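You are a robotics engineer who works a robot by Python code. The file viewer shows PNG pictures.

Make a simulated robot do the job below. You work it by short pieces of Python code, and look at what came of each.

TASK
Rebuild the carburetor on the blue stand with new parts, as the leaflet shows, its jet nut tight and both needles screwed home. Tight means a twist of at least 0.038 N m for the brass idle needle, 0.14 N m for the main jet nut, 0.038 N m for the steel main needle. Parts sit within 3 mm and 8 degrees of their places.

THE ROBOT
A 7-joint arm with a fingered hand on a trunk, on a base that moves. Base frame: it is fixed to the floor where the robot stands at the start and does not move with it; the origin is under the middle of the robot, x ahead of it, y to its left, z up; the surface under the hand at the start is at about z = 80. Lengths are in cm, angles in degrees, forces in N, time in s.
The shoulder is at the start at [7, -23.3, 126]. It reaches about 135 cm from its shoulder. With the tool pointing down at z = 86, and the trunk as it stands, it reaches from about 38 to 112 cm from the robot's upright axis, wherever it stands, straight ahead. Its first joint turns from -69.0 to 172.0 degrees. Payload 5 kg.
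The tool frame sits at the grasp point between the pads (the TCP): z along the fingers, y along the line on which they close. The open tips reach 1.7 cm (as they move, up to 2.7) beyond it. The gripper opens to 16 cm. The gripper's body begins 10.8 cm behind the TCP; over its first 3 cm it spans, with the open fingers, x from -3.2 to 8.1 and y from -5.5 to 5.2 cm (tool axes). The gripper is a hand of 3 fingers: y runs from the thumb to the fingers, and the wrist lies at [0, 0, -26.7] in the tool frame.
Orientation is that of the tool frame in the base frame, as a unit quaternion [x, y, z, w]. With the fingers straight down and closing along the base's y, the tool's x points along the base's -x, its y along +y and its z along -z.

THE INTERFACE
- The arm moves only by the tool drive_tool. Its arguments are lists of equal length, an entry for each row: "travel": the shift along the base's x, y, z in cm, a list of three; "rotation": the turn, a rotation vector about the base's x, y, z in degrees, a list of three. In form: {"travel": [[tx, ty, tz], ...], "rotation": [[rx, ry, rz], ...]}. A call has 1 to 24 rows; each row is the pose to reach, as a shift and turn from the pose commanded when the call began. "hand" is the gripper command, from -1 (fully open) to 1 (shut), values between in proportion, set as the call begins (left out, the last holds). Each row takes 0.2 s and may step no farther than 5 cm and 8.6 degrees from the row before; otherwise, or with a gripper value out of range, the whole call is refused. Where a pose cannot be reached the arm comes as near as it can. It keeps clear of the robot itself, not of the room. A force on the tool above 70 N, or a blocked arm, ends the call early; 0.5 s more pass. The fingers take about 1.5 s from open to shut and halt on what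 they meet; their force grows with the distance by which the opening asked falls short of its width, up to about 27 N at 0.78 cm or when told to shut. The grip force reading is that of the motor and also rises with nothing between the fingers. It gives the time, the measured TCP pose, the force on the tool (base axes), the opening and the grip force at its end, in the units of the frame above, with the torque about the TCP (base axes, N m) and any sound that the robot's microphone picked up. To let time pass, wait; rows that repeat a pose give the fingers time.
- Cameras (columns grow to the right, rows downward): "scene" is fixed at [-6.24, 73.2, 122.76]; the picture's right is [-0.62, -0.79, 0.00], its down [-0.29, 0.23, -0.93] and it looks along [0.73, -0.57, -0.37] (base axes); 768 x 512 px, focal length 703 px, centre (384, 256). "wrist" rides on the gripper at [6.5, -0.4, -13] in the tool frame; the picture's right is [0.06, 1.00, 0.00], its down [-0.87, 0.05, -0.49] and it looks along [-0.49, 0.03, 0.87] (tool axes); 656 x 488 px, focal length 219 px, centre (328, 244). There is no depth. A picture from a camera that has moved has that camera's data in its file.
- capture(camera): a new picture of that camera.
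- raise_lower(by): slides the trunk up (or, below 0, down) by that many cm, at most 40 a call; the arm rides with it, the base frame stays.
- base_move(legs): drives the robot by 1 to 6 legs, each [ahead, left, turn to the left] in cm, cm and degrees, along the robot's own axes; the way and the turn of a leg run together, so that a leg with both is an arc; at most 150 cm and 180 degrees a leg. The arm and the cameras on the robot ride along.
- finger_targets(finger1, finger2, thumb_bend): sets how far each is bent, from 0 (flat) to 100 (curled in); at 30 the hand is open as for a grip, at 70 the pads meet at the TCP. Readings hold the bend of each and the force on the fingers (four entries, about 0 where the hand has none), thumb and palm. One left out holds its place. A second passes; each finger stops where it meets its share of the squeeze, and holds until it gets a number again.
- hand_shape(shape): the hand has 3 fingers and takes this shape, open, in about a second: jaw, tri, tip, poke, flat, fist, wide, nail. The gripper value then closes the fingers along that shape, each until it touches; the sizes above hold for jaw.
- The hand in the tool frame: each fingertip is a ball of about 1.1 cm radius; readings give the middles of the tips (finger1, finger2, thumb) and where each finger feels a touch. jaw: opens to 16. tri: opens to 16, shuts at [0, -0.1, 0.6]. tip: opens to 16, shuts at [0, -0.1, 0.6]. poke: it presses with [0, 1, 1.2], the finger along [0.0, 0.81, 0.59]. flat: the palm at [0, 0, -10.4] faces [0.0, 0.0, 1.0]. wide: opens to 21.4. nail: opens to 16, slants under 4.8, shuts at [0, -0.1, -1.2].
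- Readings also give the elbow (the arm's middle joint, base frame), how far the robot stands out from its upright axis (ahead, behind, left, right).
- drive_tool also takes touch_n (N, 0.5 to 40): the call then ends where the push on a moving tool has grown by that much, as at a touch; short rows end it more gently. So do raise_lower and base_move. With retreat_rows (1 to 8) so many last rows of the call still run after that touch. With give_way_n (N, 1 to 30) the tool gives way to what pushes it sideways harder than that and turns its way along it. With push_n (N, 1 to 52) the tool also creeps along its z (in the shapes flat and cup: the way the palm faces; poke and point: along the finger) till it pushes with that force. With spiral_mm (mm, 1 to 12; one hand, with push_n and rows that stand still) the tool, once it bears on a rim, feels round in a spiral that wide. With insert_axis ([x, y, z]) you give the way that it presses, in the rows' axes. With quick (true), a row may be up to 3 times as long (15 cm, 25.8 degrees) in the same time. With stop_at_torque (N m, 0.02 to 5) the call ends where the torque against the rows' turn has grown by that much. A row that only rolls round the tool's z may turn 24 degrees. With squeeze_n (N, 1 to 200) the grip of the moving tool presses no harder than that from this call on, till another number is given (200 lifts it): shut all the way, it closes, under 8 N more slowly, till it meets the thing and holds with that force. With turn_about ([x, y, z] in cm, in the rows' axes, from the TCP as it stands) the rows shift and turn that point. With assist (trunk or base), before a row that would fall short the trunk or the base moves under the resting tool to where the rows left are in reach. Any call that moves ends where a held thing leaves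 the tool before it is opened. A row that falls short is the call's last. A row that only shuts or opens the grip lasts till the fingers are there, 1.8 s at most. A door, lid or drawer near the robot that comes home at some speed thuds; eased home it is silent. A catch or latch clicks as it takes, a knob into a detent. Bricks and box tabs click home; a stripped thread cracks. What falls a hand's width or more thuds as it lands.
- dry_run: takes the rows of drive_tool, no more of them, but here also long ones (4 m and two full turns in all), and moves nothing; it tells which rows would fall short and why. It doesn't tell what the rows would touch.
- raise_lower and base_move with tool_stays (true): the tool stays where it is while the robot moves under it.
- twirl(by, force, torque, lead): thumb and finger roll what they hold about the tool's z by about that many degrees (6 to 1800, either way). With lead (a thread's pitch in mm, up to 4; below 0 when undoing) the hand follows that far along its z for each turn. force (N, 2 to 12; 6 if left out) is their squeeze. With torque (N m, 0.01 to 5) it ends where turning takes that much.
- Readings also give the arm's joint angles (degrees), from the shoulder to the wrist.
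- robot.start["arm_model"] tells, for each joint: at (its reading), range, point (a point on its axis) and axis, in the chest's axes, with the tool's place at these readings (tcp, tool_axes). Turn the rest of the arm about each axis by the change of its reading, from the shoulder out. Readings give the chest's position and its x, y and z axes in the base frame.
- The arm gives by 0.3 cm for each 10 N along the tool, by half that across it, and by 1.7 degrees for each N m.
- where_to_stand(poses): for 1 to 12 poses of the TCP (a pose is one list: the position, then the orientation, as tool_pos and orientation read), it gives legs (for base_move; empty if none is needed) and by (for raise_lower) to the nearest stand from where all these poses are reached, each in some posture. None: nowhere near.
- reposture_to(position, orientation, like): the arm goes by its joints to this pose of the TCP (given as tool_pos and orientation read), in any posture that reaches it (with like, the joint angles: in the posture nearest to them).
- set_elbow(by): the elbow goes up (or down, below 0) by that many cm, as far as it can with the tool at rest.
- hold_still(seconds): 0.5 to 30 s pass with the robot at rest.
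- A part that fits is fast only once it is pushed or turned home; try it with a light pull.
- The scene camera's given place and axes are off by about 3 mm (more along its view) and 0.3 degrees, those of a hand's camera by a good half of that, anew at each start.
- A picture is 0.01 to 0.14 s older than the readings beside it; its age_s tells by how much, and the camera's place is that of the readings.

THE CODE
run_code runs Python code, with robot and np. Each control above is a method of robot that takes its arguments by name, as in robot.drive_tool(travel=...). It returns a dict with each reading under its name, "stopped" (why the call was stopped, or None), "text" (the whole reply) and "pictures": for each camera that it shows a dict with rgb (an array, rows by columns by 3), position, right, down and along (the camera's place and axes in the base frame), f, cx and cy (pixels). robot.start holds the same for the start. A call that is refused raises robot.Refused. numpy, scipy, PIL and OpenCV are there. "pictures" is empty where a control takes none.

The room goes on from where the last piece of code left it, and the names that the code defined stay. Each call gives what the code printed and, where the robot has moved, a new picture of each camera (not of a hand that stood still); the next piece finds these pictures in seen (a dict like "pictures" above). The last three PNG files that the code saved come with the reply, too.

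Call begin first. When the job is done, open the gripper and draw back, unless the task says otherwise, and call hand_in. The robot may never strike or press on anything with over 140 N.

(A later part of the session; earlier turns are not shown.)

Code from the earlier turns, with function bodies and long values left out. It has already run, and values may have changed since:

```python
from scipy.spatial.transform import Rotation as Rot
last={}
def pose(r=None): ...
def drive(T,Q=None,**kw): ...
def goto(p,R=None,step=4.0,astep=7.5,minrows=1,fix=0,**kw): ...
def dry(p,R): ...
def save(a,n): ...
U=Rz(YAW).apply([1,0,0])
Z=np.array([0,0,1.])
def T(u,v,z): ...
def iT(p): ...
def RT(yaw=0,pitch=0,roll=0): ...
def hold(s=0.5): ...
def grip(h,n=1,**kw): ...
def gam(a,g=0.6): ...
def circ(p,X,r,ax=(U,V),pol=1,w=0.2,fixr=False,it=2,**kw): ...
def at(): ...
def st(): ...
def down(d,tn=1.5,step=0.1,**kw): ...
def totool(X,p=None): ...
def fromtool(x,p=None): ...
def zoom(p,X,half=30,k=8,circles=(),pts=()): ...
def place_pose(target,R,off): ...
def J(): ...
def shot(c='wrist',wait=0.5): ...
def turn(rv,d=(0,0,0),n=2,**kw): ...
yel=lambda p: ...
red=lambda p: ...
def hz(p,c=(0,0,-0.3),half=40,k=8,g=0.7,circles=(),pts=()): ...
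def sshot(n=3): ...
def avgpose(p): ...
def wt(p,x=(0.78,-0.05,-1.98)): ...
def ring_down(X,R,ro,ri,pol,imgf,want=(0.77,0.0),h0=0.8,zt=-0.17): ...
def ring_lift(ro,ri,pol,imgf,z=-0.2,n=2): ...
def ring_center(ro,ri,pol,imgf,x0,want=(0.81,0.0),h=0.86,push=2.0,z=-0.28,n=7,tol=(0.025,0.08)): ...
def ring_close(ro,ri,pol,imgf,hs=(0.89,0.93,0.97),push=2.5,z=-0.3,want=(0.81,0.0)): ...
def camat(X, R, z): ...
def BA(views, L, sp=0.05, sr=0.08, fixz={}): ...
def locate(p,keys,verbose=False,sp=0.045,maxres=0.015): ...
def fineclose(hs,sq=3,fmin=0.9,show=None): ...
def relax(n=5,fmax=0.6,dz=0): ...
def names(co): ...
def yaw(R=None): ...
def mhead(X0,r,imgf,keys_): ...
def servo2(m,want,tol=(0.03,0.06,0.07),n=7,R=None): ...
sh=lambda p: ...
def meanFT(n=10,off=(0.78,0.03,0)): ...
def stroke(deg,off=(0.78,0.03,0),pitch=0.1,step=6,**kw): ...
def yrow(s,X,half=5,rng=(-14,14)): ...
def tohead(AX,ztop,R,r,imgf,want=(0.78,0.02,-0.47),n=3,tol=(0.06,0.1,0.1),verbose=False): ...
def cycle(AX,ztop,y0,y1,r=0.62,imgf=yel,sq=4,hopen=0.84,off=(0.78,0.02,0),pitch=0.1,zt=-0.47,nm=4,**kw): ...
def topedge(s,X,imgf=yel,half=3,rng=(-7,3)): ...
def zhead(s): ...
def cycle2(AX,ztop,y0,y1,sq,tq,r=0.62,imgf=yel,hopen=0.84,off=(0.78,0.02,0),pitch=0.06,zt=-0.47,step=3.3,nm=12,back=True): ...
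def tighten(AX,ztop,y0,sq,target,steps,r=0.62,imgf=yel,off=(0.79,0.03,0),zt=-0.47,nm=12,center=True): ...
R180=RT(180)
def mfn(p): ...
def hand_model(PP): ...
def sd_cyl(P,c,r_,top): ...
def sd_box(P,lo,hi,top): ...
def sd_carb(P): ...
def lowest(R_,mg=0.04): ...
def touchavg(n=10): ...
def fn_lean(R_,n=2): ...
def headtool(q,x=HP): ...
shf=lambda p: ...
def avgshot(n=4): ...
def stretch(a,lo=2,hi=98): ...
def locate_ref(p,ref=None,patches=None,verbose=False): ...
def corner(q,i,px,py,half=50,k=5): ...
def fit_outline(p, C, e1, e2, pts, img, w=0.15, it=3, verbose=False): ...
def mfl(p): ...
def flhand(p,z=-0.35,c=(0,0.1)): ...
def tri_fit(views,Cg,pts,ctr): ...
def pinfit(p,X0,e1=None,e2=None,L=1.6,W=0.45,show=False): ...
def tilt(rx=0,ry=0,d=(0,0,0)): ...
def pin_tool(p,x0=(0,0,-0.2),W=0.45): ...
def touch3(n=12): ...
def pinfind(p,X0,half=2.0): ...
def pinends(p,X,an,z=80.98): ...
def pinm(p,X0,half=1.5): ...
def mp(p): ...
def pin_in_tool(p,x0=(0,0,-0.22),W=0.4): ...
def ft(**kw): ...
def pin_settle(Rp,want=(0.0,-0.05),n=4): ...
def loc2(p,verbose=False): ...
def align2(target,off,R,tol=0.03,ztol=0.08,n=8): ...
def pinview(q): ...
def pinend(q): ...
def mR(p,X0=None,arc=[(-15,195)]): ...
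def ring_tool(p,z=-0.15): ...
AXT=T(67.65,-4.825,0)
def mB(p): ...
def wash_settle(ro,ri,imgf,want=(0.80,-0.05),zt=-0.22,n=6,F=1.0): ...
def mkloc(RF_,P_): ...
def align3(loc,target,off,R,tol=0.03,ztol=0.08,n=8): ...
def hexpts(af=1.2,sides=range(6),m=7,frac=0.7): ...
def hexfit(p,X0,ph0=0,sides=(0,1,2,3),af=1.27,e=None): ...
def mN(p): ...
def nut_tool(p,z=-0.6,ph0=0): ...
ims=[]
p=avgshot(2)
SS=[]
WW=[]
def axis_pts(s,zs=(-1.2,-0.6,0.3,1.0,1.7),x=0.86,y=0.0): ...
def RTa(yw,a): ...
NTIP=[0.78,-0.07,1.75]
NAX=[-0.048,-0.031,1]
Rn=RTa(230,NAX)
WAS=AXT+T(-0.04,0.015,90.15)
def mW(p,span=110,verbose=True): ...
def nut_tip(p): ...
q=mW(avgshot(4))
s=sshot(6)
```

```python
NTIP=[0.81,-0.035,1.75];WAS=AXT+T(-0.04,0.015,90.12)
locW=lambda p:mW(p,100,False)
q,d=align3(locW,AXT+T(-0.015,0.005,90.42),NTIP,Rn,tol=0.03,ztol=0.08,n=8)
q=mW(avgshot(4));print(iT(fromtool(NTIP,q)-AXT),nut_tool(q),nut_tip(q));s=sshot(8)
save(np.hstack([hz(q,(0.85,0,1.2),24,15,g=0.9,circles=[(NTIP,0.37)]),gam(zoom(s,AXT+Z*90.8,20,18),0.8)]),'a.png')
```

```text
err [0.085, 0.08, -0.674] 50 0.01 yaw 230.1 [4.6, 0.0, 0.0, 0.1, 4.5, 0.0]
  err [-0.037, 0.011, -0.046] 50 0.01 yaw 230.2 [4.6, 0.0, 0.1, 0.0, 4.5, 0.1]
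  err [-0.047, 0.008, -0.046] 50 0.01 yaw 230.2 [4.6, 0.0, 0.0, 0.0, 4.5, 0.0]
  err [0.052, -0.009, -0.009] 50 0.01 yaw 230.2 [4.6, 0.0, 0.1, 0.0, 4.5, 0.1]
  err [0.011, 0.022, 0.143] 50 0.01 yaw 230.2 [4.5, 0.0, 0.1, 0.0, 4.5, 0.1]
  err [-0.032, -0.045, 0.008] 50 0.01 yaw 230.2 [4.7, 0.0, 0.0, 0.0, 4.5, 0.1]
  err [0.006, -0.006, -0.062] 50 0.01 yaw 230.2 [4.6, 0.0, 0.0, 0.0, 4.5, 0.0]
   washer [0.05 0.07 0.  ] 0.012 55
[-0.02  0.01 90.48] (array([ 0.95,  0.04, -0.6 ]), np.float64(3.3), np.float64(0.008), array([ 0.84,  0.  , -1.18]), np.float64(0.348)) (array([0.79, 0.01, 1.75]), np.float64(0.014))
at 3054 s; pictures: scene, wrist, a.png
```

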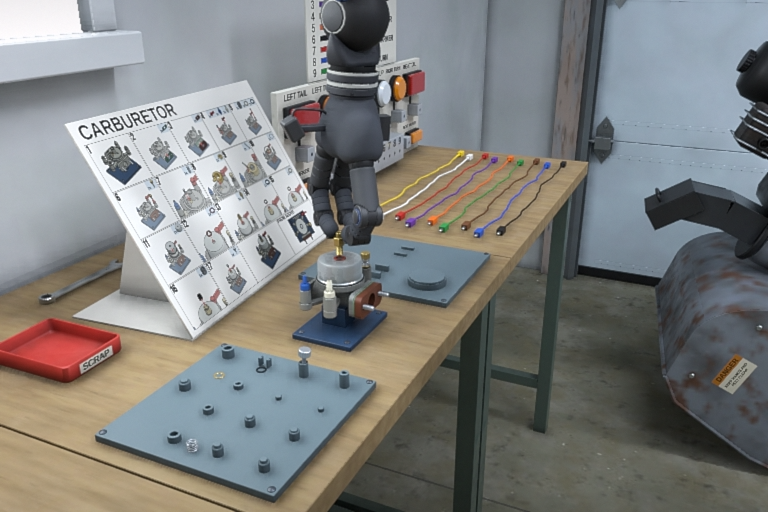

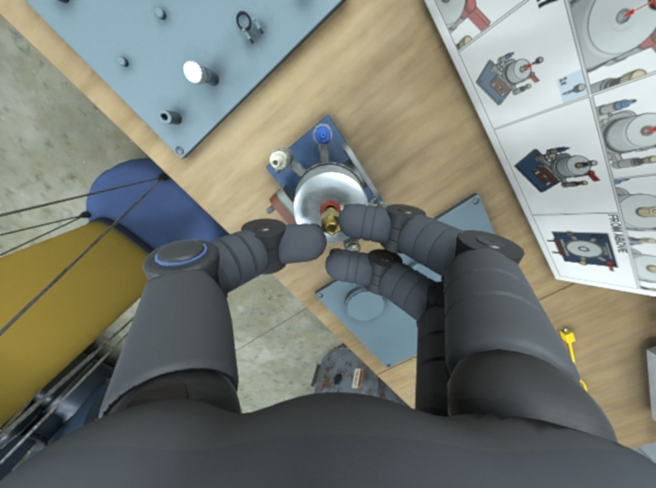

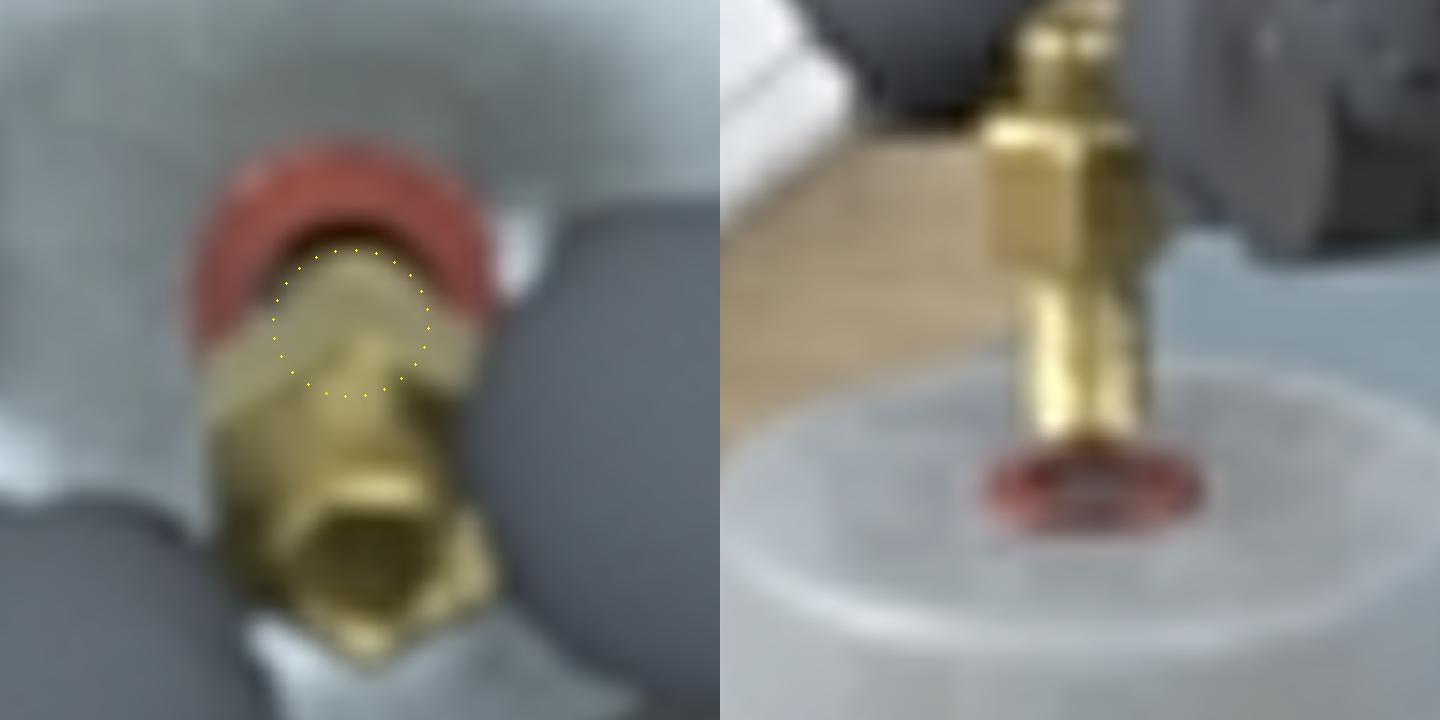

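```python
def nut_probe(d,tn=1.3):
    r=down(d,tn=tn,step=0.05);hold(0.6);q=mW(avgshot(2),70,False)
    print('probe','TOUCH' if r['stopped'] else 'free',iT(fromtool(NTIP,q)-AXT).round(3),'F',iT(last['mean force']),last['finger forces'],last.get('sound') or r.get('sound') or '',nut_tool(q));return q,r
q,r=nut_probe(1.2)
s=sshot(6)
save(np.hstack([hz(q,(0.85,0,1.2),24,15,g=0.9),gam(zoom(s,AXT+Z*90.8,20,18),0.8)]),'a.png')
```

```text
probe free [ 0.01 -0.   89.3 ] F [-0.26 -0.22 -0.07] [4.6, 0.0, 0.1, 0.1, 4.5, 0.0]  (array([ 0.92,  0.03, -0.6 ]), np.float64(6.5), np.float64(0.012), array([ 0.94,  0.01, -1.18]), np.float64(0.266))
at 3061 s; pictures: scene, wrist, a.png
```

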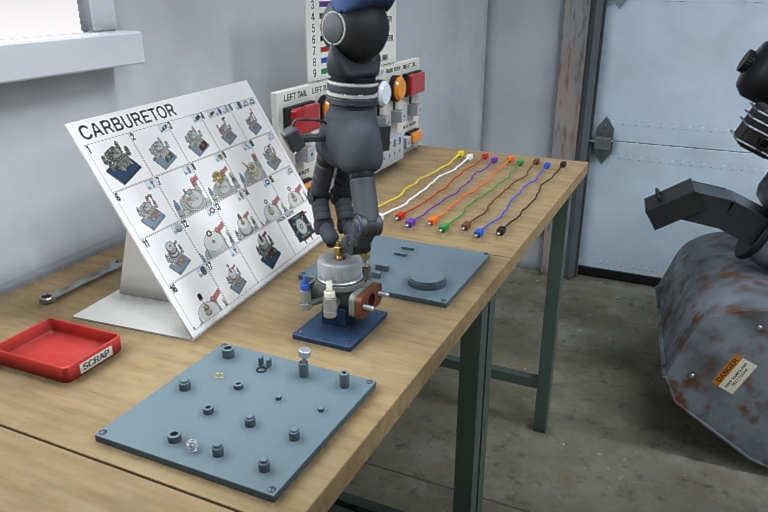

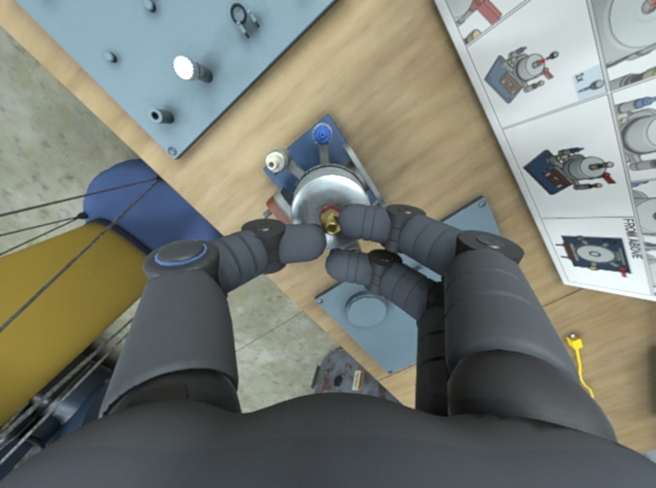

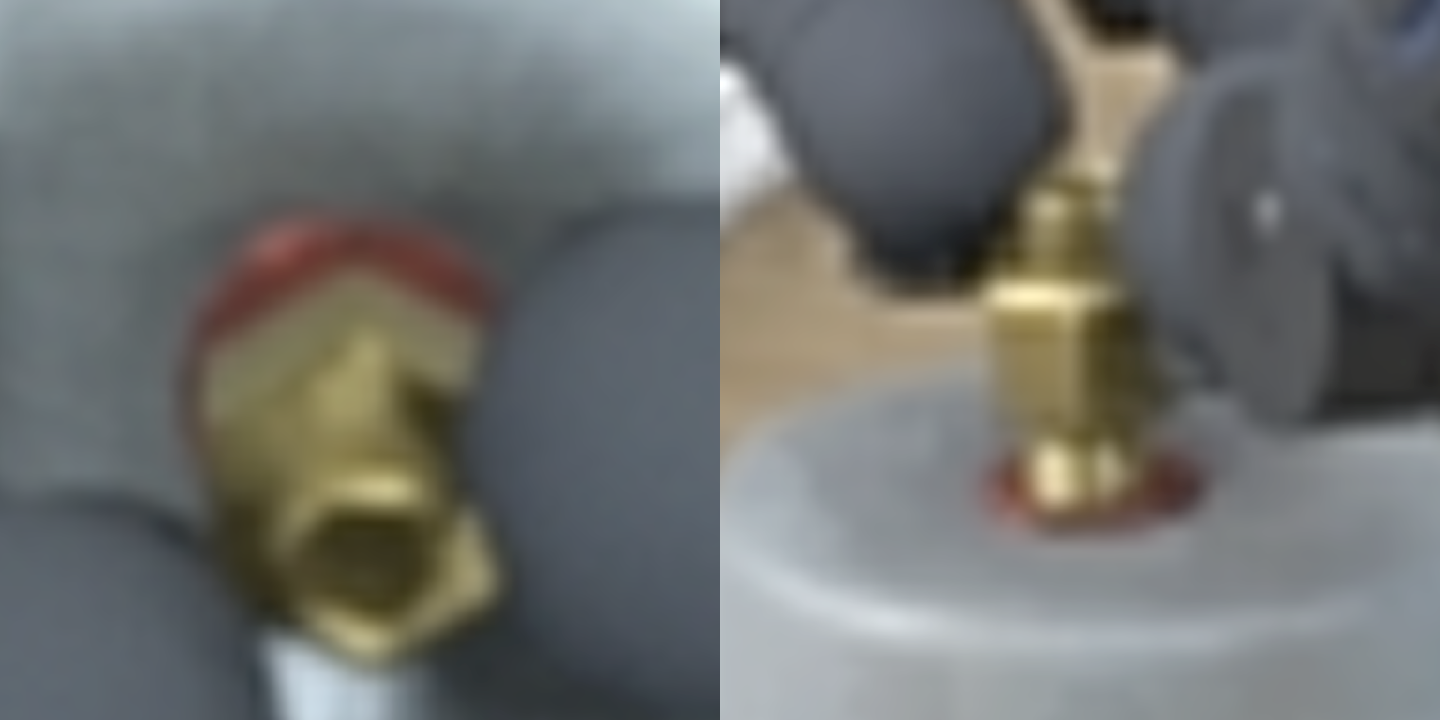

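```python
q,r=nut_probe(0.6,1.5);st()
s=sshot(6)
save(np.hstack([hz(q,(0.85,0,0.2),24,15,g=0.9),gam(zoom(s,AXT+Z*90.8,20,18),0.8)]),'a.png')
```

```text
probe TOUCH [-0.01 -0.01 88.99] F [2.11 0.59 0.51] [5.2, 0.0, 0.0, 0.0, 3.7, 0.0]  (array([ 0.9 ,  0.13, -0.6 ]), np.float64(13.2), np.float64(0.014), array([ 0.87,  0.05, -1.18]), np.float64(0.255))
at [67.13 -5.34 90.73] F [2.11 0.59 0.51] T [-0.03  0.    0.03] gap 0.23 ff [5.2, 0.0, 0.0, 0.0, 3.7, 0.0] tips [[1.53, 1.43, -1.08], [-1.4, 0.8, -1.27], [0.02, -1.45, -1.3]] {'touch': [[0.93, 0.69, -0.2], None, [0.69, -0.65, -0.21]]}
at 3064 s; pictures: scene, wrist, a.png
```

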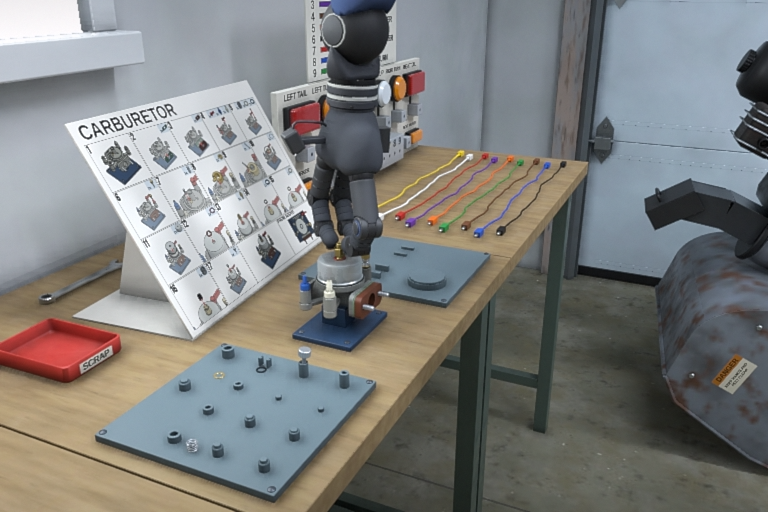

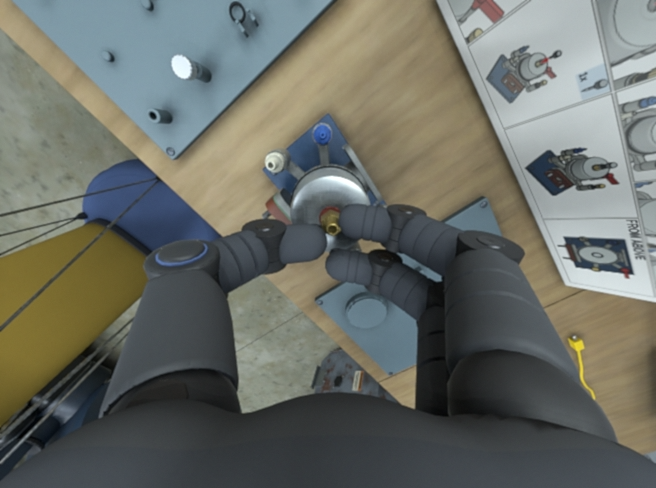

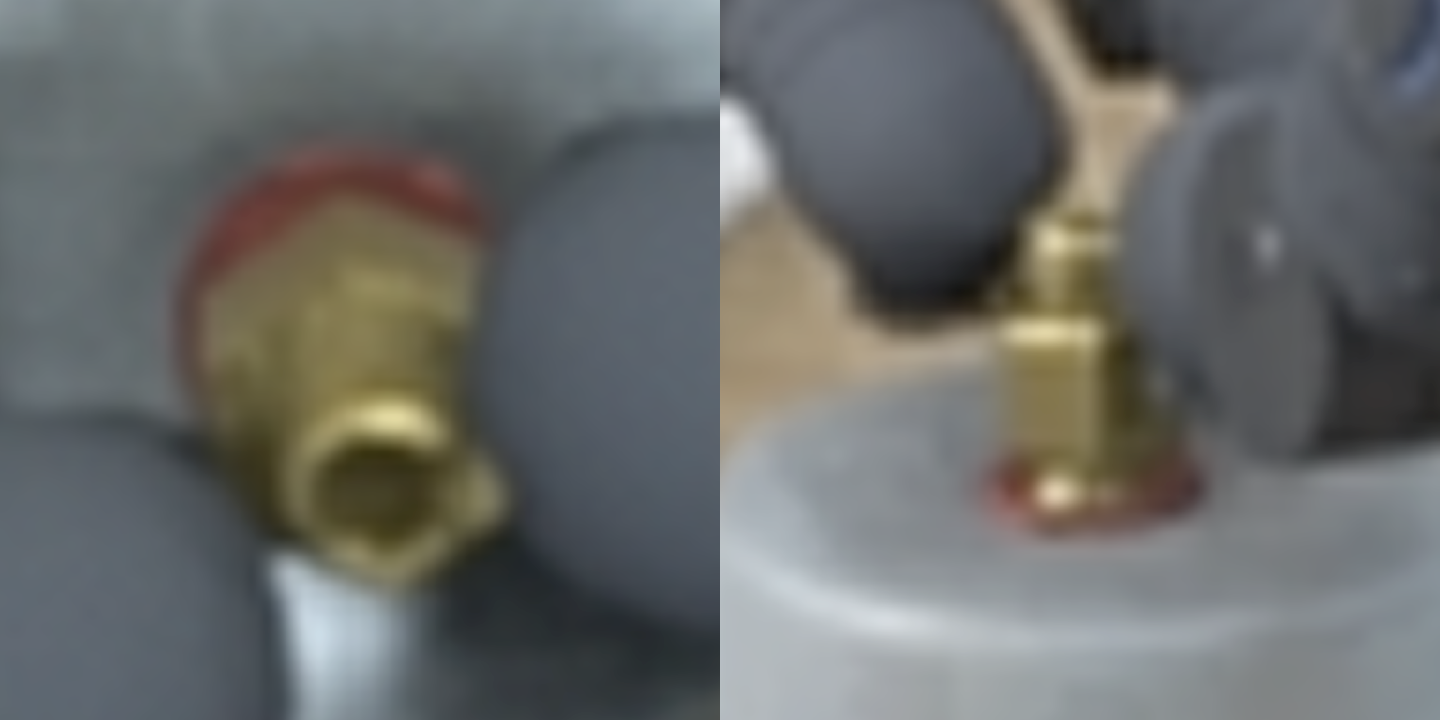

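```python
relax(4,0.6)
NO=(0.84,0.04,-0.2)
F,tz,se=meanFT(8,NO);print('start',F,tz,se,last['finger forces'])
s0=sshot(4);SL=[s0]
for k in range(4):
    r=stroke(-45,off=NO,pitch=0.1,step=5);snd=r.get('sound');F,tz,se=meanFT(6,NO)
    print('yaw',round(yaw(),1),'z',at()[2].round(2),'F',F,'Tz',tz,'+-',se,last['finger forces'],last.get('touch'),snd or '')
    if tz>0.05 or np.hypot(F[0],F[1])>3: break
    if np.hypot(F[0],F[1])>1.2: relax(2,0.8)
q=avgshot(3);s=sshot(6);print(nut_tool(q,ph0=10))
save(np.hstack([hz(q,(0.85,0,0.2),24,15,g=0.9),gam(zoom(s,AXT+Z*90.8,20,18),0.8)]),'a.png')
```

```text
relax [2.24 0.76 0.27] [5.0, 0.1, 0.0, 0.0, 3.7, 0.1]
   relax [ 0.31 -1.93 -1.41] [4.7, 0.0, 0.1, 0.0, 3.7, 0.0]
   relax [-1.98 -1.26 -1.47] [3.4, 0.1, 0.0, 0.0, 5.1, 0.0]
   relax [-0.12  1.43  0.65] [4.4, 0.0, 0.0, 0.0, 4.7, 0.0]
start [1.2  2.31 1.05] 0.0008 0.0039 [4.5, 0.0, 0.1, 0.1, 4.7, 0.1]
yaw 185.2 z 90.73 F [-0.87 -1.47 -1.53] Tz 0.0218 +- 0.0062 [4.8, 0.1, 0.0, 0.1, 3.8, 0.0] [[0.95, 0.63, -0.18], None, [0.67, -0.59, -0.26]] 
   relax [-0.95 -1.73 -1.38] [4.7, 0.0, 0.0, 0.0, 3.9, 0.0]
   relax [ 1.11 -0.02  1.09] [4.6, 0.0, 0.1, 0.0, 5.1, 0.0]
yaw 140.3 z 90.69 F [-1.99 -0.01  1.27] Tz 0.0061 +- 0.0046 [5.5, 0.0, 0.0, 0.0, 4.6, 0.1] [[0.91, 0.74, -0.18], None, [0.74, -0.58, -0.09]] 
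   relax [-2.26 -0.01  0.96] [5.5, 0.1, 0.1, 0.1, 4.6, 0.1]
   relax [ 1.98 -1.41 -0.26] [4.5, 0.0, 0.0, 0.0, 4.2, 0.0]
yaw 95.5 z 90.62 F [-0.06  1.22 -0.96] Tz 0.0033 +- 0.0073 [4.2, 0.0, 0.0, 0.1, 4.4, 0.0] [[0.9, 0.7, -0.14], None, [0.66, -0.58, -0.06]] 
   relax [-0.14  0.72 -1.02] [4.1, 0.1, 0.0, 0.1, 4.4, 0.0]
yaw 50.4 z 90.81 F [-1.46 -1.31  1.56] Tz 0.0134 +- 0.0089 [5.1, 0.0, 0.0, 0.1, 4.3, 0.1] [[0.92, 0.67, -0.06], None, [0.68, -0.58, -0.12]] 
   relax [-1.63 -1.49  1.27] [5.2, 0.0, 0.0, 0.0, 4.3, 0.1]
   relax [0.27 0.97 1.22] [4.6, 0.0, 0.1, 0.0, 4.9, 0.0]
(array([ 0.86,  0.05, -0.6 ]), np.float64(14.5), np.float64(0.009), array([ 0.88,  0.1 , -1.18]), np.float64(0.264))
at 3102 s; pictures: scene, wrist, a.png
```

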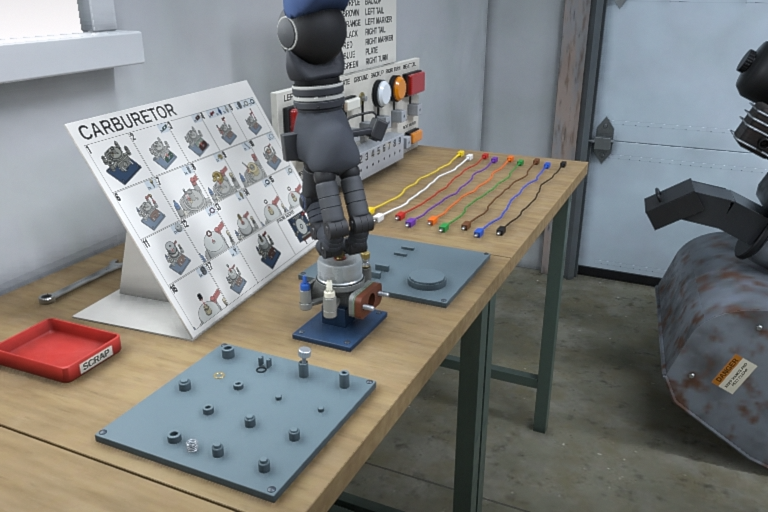

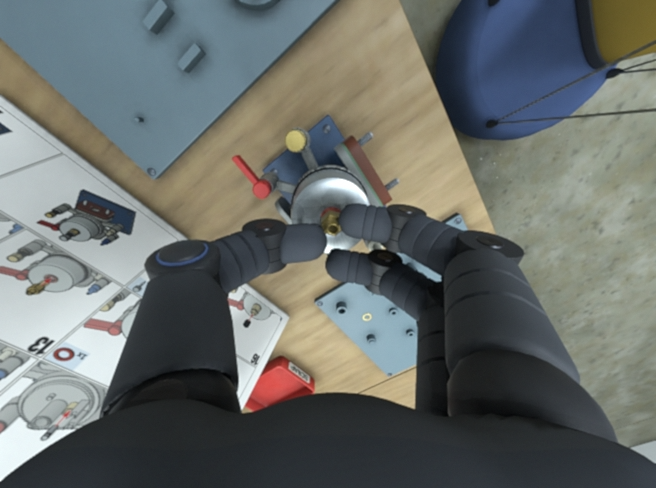

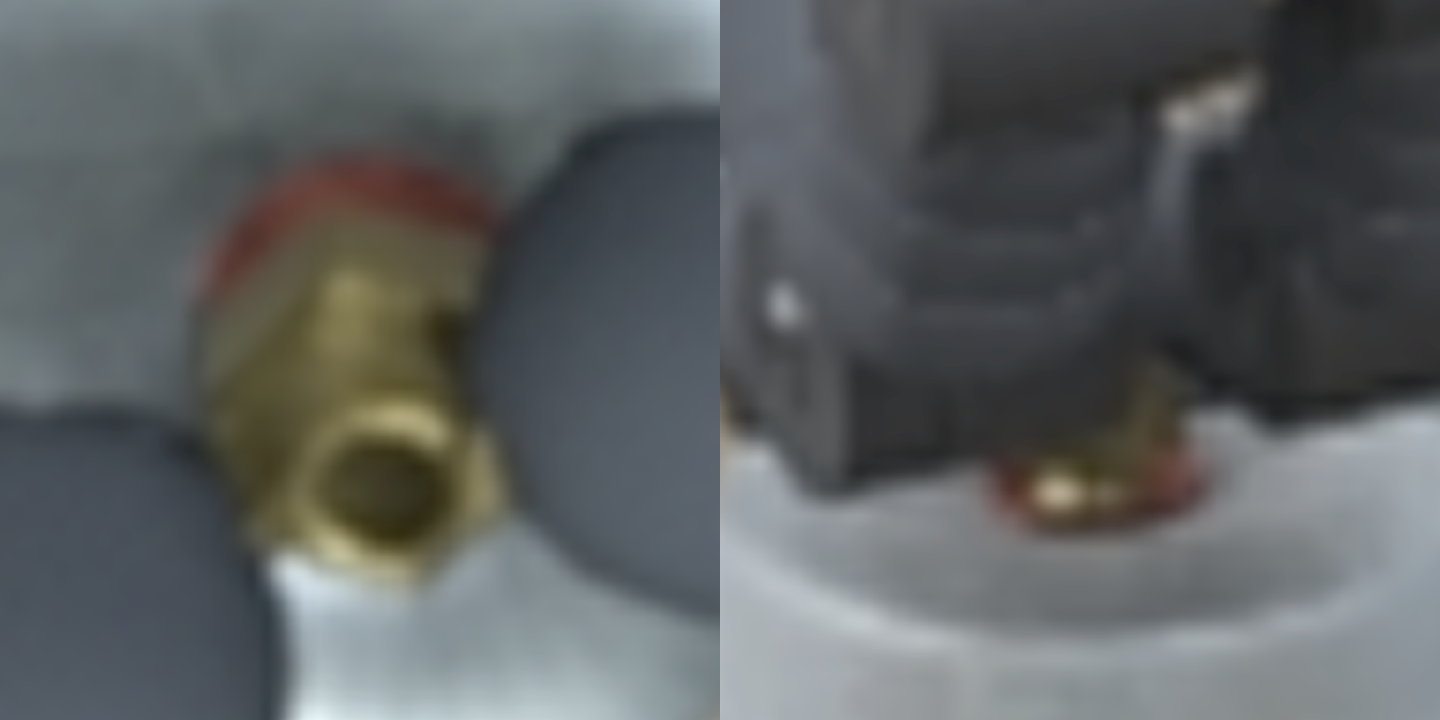

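```python
grip(0.84,n=2);hold(0.5);st()
NW=[0.80,0.0,-0.6]
def nut_top_scene(s):
    return None
goto(place_pose(AXT+Z*91.45,RT(yaw()),NW)+Z*0.1,RT(yaw()),step=0.2,astep=2)
r=stroke(225-yaw(),off=NW,pitch=0,step=8);st()
q=avgpose(avgshot(4));s=sshot(8)
for z in (91.3,):
    C,ph,rms,n,dw=hexfit(q,AXT+Z*z,ph0=yaw()-180+19,sides=(0,1,2,3));print(iT(C-AXT),ph,rms,n,dw,totool(C,q))
print(circ(q,AXT+Z*91.9,0.25,pol=1,w=0.2,it=3)[0]-AXT)
save(np.hstack([hz(q,(0.85,0,0.2),24,15,g=0.9),gam(zoom(s,AXT+Z*90.8,20,18,pts=[AXT+Z*z+U*1.2 for z in (90,90.5,91,91.5,92)]),0.8)]),'a.png')
```

```text
at [68.04 -4.22 90.8 ] F [0.02 0.13 0.28] T [0.   0.   0.02] gap 1.28 ff [0.0, 0.0, 0.1, 0.0, 0.0, 0.1] tips [[1.57, 1.66, -1.27], [-1.46, 1.72, -1.23], [0.0, -1.79, -1.21]] 
at [67.34 -5.55 90.95] F [ 0.57 -0.85 -0.5 ] T [ 0.   -0.01  0.01] gap 1.28 ff [0.0, 0.1, 0.0, 0.1, 0.0, 0.1] tips [[1.57, 1.66, -1.27], [-1.46, 1.72, -1.23], [0.0, -1.79, -1.21]] 
[-0.05  0.06 91.3 ] 68.9440233861825 0.016454969701478125 28 -0.028533280263477435 [ 0.9  -0.16 -0.46]
[-0.1 -0.  91.9]
at 3110 s; pictures: scene, wrist, a.png
```

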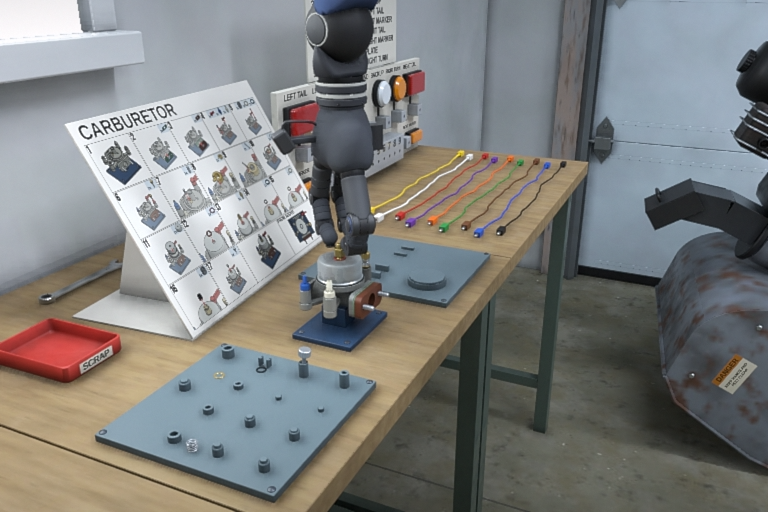

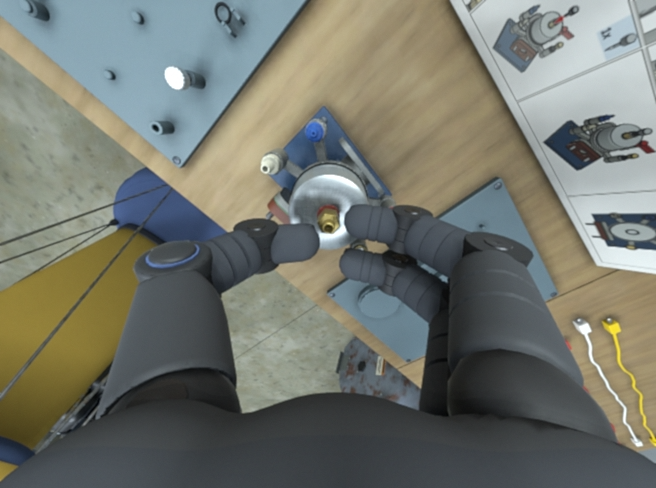

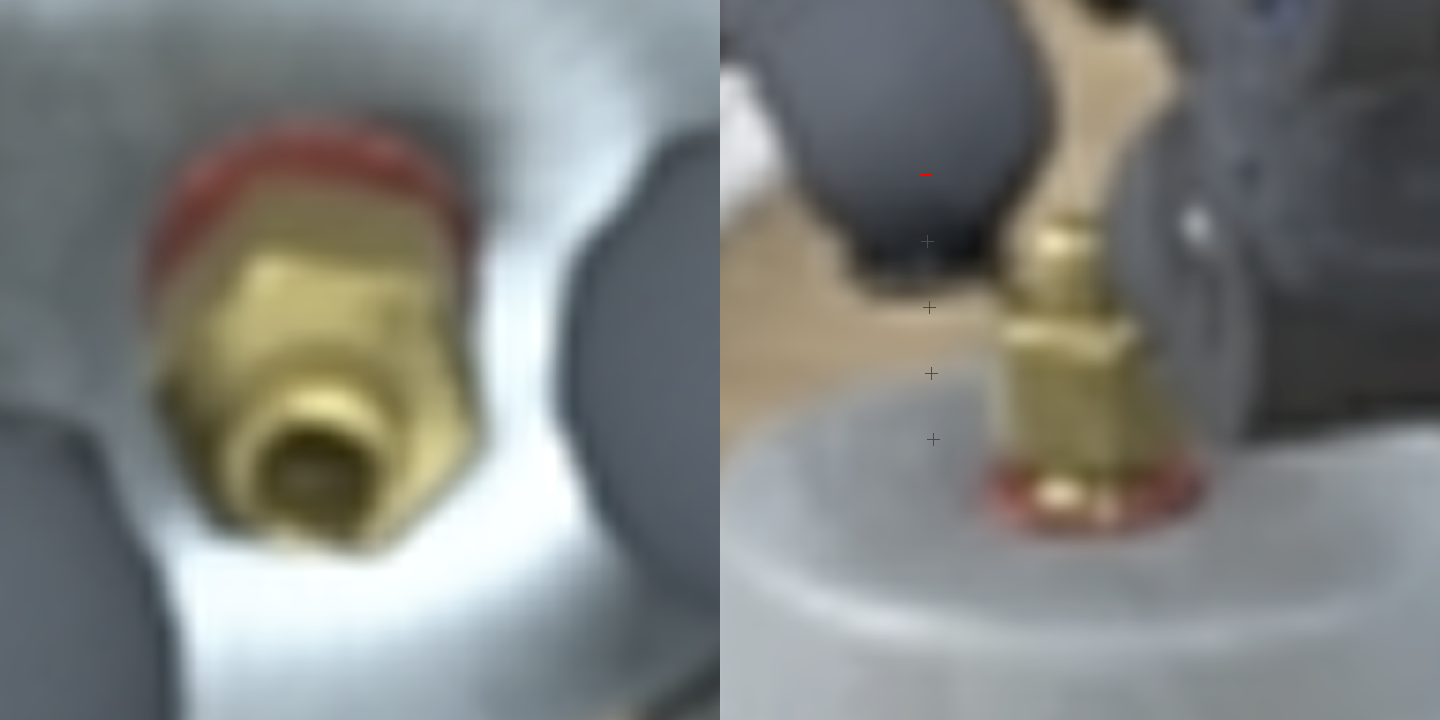

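```python
ZB=[91.88]   # height of the spigot's top
def mBore(p):
    q=avgpose(p);X0=AXT+Z*ZB[0];X,r,res,n=circ(q,X0,0.25,pol=1,w=0.15,it=3,fixr=True)
    if res>0.025 or np.linalg.norm(X-X0)>0.25: X=X0;print('   (bore not found)')
    return X,q
def tobore(R,want,n=4,tol=(0.05,0.06,0.09)):
    for i in range(n):
        X,q=mBore(shot());e=totool(X,q)-np.array(want)
        if (np.abs(e)<np.array(tol)).all() or i==n-1: break
        rv=iT((R*q['tool'][1].inv()).as_rotvec(degrees=True))
        if np.linalg.norm(rv)<0.5: rv=(0,0,0)
        turn(rv,iT(q['tool'][1].apply(e)),n=1)
    return e,q
def hexphase(q,ph0):
    # phase of the hexagon in the table frame, from its top outline, by a coarse search
    X,_=mBore(q);C0=X-Z*0.6;best=None
    for ph in ph0+np.arange(-30,30,10):
        C,p_,rms,n,dw=hexfit(q,C0,ph,sides=range(6));d=np.linalg.norm(C-C0)
        sc=rms+0.05*d
        if best is None or sc<best[0]: best=(sc,p_,rms,n)
    return round(best[1]%60,1),round(best[2],3)
NO=(0.82,0.02,-0.2)
def nut_cycle(y0,y1,sq=6,seg=120,tmax=0.04):
    e,q=tobore(RT(y0),(NO[0],NO[1],-1.2));ims=[hz(q,(0.82,0,-0.5),20,9,g=0.9)]
    grip(1.0,n=3,squeeze_n=sq);hold(1.5);f0=last['finger forces'];print('e',e.round(2),'ff',f0[0],f0[4])
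    ims.append(hz(shot(),(0.82,0,-0.5),20,9,g=0.9));tz=0
    while yaw()>y1+3 and tz<tmax:
        d=max(y1-yaw(),-seg);r=stroke(d,off=NO,pitch=0.1,step=5.5);snd=r.get('sound');F,tz,se=meanFT(8,NO)
        print('   yaw',round(yaw(),1),'z',at()[2].round(2),'F',F,'Tz',tz,'+-',se,last['finger forces'][0],last['finger forces'][4],last.get('touch'),snd or '')
    ims.append(hz(shot(),(0.82,0,-0.5),20,9,g=0.9))
    ZB[0]-=0.1*(y0-yaw())/360
    return tz,ims
def nut_back(y0):
    grip(0.83,n=2);d=y0-yaw()
    while abs(d)>1:
        dd=np.clip(d,-180,180);stroke(dd,off=NO,pitch=0,step=8);d-=dd
stroke(181-yaw(),off=NO,pitch=0,step=8)
print(dry(pose()[0],RT(60))[:30])
tz,ims=nut_cycle(181,-59)
J();nut_back(181);s=sshot(6);ims.append(gam(zoom(s,AXT+Z*90.8,20,9),0.8))
save(np.hstack(ims),'a.png')
```

```text
every row is in reach
fingerti
e [ 0.09  0.05 -0.17] ff 5.1 3.5
   yaw 60.6 z 90.6 F [3.73 1.31 0.75] Tz 0.0216 +- 0.0077 3.3 6.6 [[0.92, 0.63, -0.25], None, [0.73, -0.73, -0.28]] 
   yaw -59.2 z 90.51 F [ 0.08 -3.12  1.74] Tz 0.0117 +- 0.0077 4.5 6.4 [[1.0, 0.64, -0.19], None, [0.73, -0.61, -0.16]] 
J [110.3, 33.7, -116.4, 104.9, -71.3, 12.1, 128.4] chest z 123.94 elbow [ 44.9  -39.67 139.26] at [67.96 -5.5  90.51] None
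at 3146 s; pictures: scene, wrist, a.png
```

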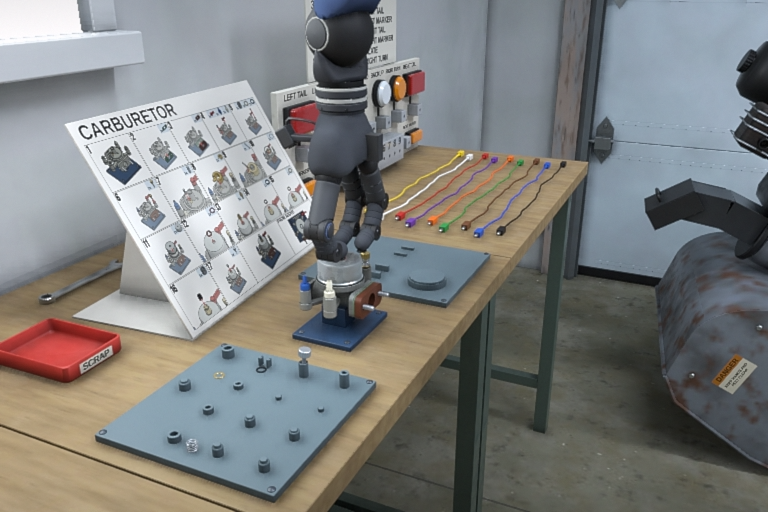

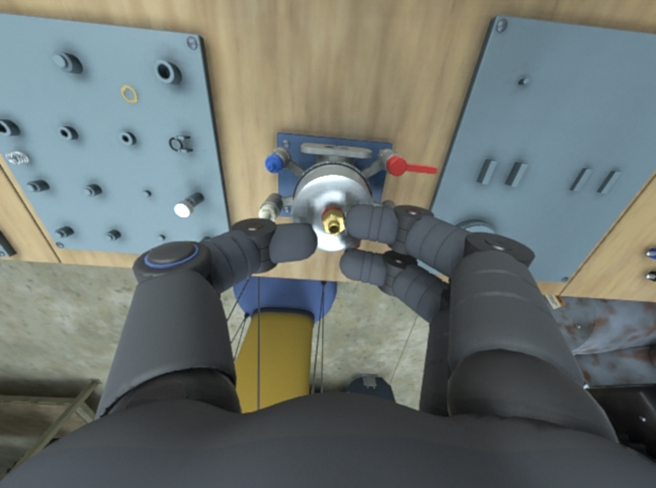

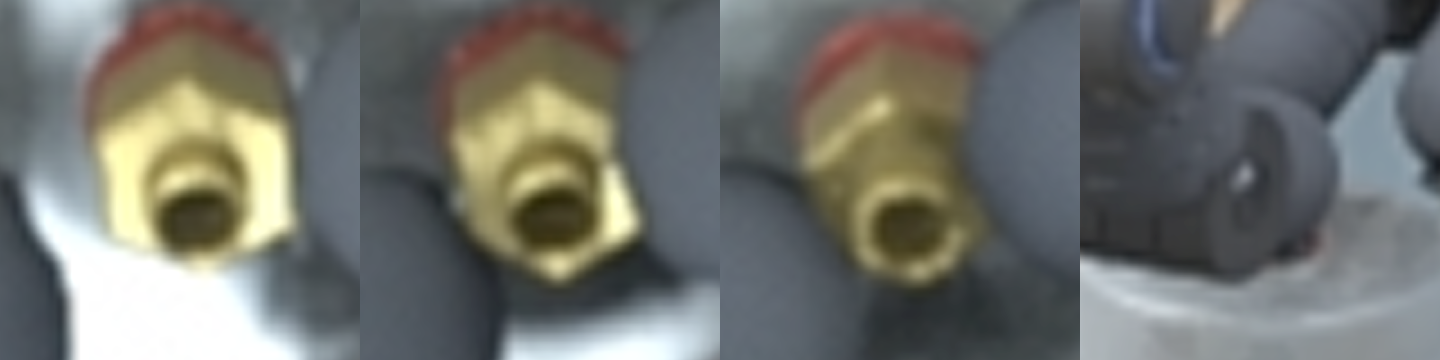

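```python
import inspect
st() if callable(globals().get('st')) else None
```

```text
at [66.7  -4.77 90.49] F [-0.28  0.44 -0.07] T [ 0.02 -0.01 -0.01] gap 1.38 ff [0.0, 0.1, 0.0, 0.0, 0.1, 0.0] tips [[1.45, 1.85, -1.21], [-1.46, 1.67, -1.15], [0.06, -1.97, -1.31]]
at 3146 s; pictures: none, as the robot has not moved
```

```python
print(yaw(),ZB)
tz,ims=nut_cycle(181,-59,seg=60)
save(np.hstack(ims),'a.png')
```

```text
181.23839577001772 [np.float64(91.81328949725689)]
e [ 0.04 -0.03  0.09] ff 4.5 4.3
   yaw 120.7 z 90.63 F [-0.2  -0.14  0.53] Tz 0.0119 +- 0.0059 4.3 4.7 [[0.91, 0.68, -0.1], None, [0.73, -0.59, -0.16]] 
   yaw 60.9 z 90.74 F [ 0.57  1.73 -0.03] Tz 0.0019 +- 0.0045 2.8 2.9 [[0.89, 0.64, -0.06], None, [0.73, -0.66, -0.13]] 
   yaw 1.0 z 90.55 F [1.9  0.31 0.78] Tz 0.0189 +- 0.0077 5.3 5.9 [[0.9, 0.71, -0.11], None, [0.72, -0.63, -0.15]] 
   yaw -59.0 z 90.66 F [-0.76  0.73  1.22] Tz 0.0151 +- 0.0061 5.7 5.7 [[0.87, 0.7, -0.16], None, [0.74, -0.61, -0.14]]
at 3180 s; pictures: scene, wrist, a.png
```

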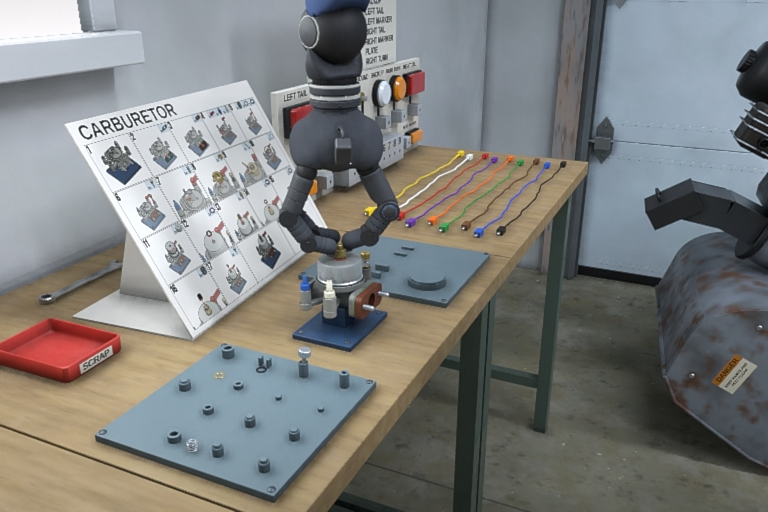

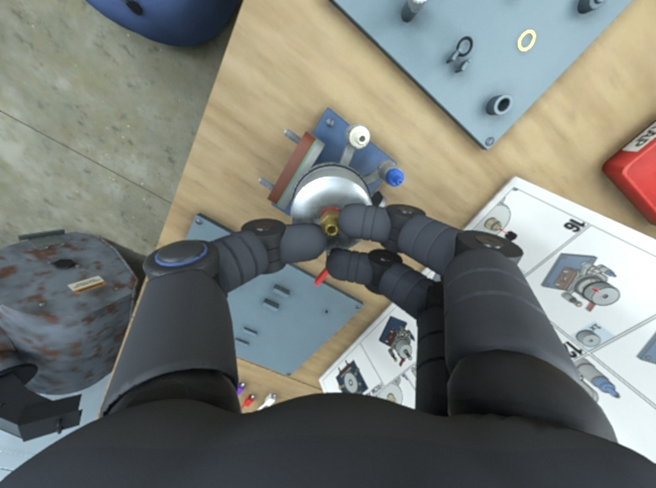

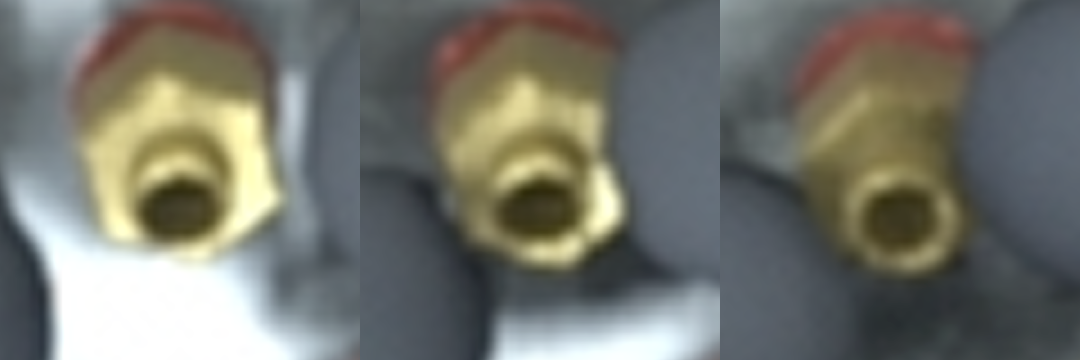

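```python
nut_back(181)
s=sshot()
a=zoom(s,AXT+Z*90.6,24,14) if True else None
tz,ims=nut_cycle(181,-59,seg=60)
save(np.hstack(ims),'a.png');save(a,'b.png')
```

```text
e [ 0.04 -0.06  0.04] ff 4.8 4.6
   yaw 121.1 z 90.67 F [-1.    1.46  1.44] Tz -0.0063 +- 0.0052 4.3 4.7 [[0.91, 0.68, -0.19], None, [0.67, -0.74, -0.15]] 
   yaw 60.9 z 90.6 F [-2.3   0.54  1.07] Tz 0.0098 +- 0.0084 5.6 3.8 [[0.86, 0.68, -0.16], None, [0.64, -0.73, -0.07]] 
   yaw 0.9 z 90.51 F [-2.37 -0.08  1.44] Tz 0.0142 +- 0.0075 6.1 4.4 [[0.92, 0.55, -0.06], None, [0.76, -0.69, -0.16]] 
   yaw -58.9 z 90.49 F [2.01 1.75 1.8 ] Tz 0.0127 +- 0.0101 6.9 4.1 [[0.95, 0.66, -0.09], None, [0.7, -0.59, -0.09]]
at 3220 s; pictures: scene, wrist, a.png, b.png
```

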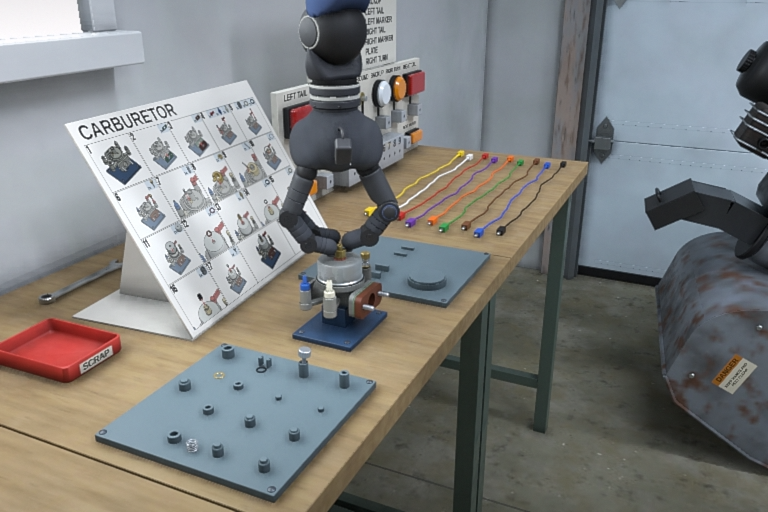

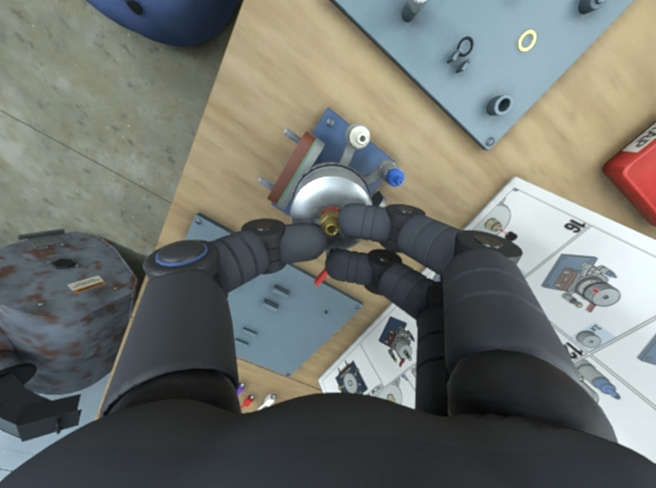

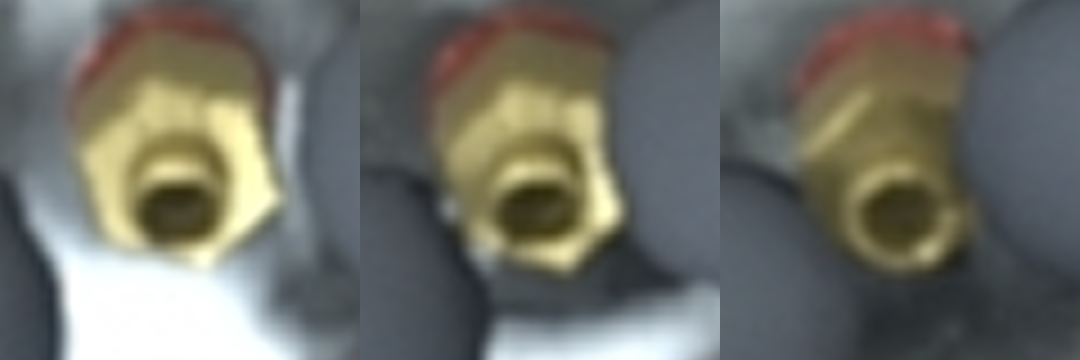

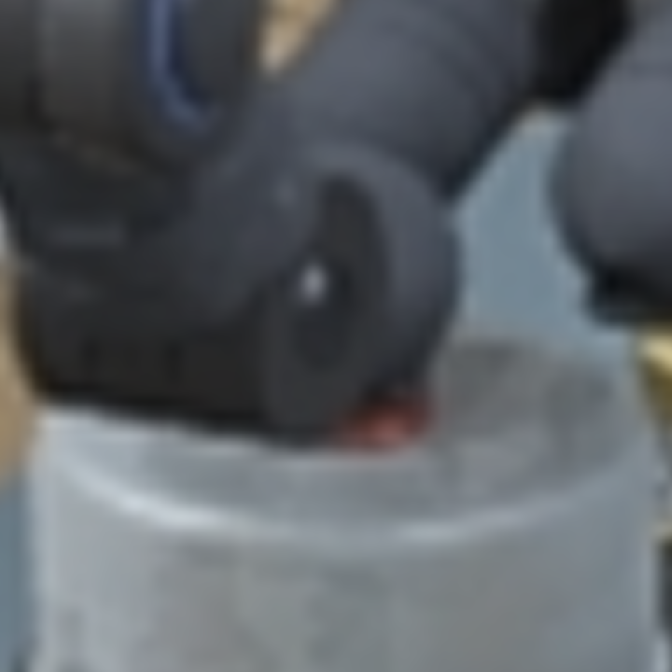

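```python
s=sshot()
a=zoom(s,AXT+Z*90.6,20,16)
nut_back(181)
tz,ims=nut_cycle(181,-59,seg=60)
s=sshot()
b=zoom(s,AXT+Z*90.6,20,16)
save(np.hstack(ims),'a.png');save(np.hstack([a,b]),'b.png')
```

```text
e [ 0.01 -0.04 -0.03] ff 4.5 3.9
   yaw 121.1 z 90.6 F [-1.15  0.24  1.42] Tz 0.0222 +- 0.0059 5.4 4.8 [[0.93, 0.73, -0.06], None, [0.76, -0.6, -0.2]] 
   yaw 61.2 z 90.49 F [-2.42 -0.75  1.54] Tz 0.0016 +- 0.0052 6.3 3.8 [[0.79, 0.61, -0.02], None, [0.67, -0.56, -0.26]] 
   yaw 1.1 z 90.42 F [-2.7  -0.56  1.71] Tz 0.0166 +- 0.0104 5.4 5.1 [[0.9, 0.68, -0.22], None, [0.74, -0.59, -0.3]] 
   yaw -58.7 z 90.39 F [0.06 0.55 1.22] Tz 0.0002 +- 0.0052 4.9 4.9 [[0.9, 0.6, -0.16], None, [0.67, -0.66, -0.17]]
at 3262 s; pictures: scene, wrist, a.png, b.png
```

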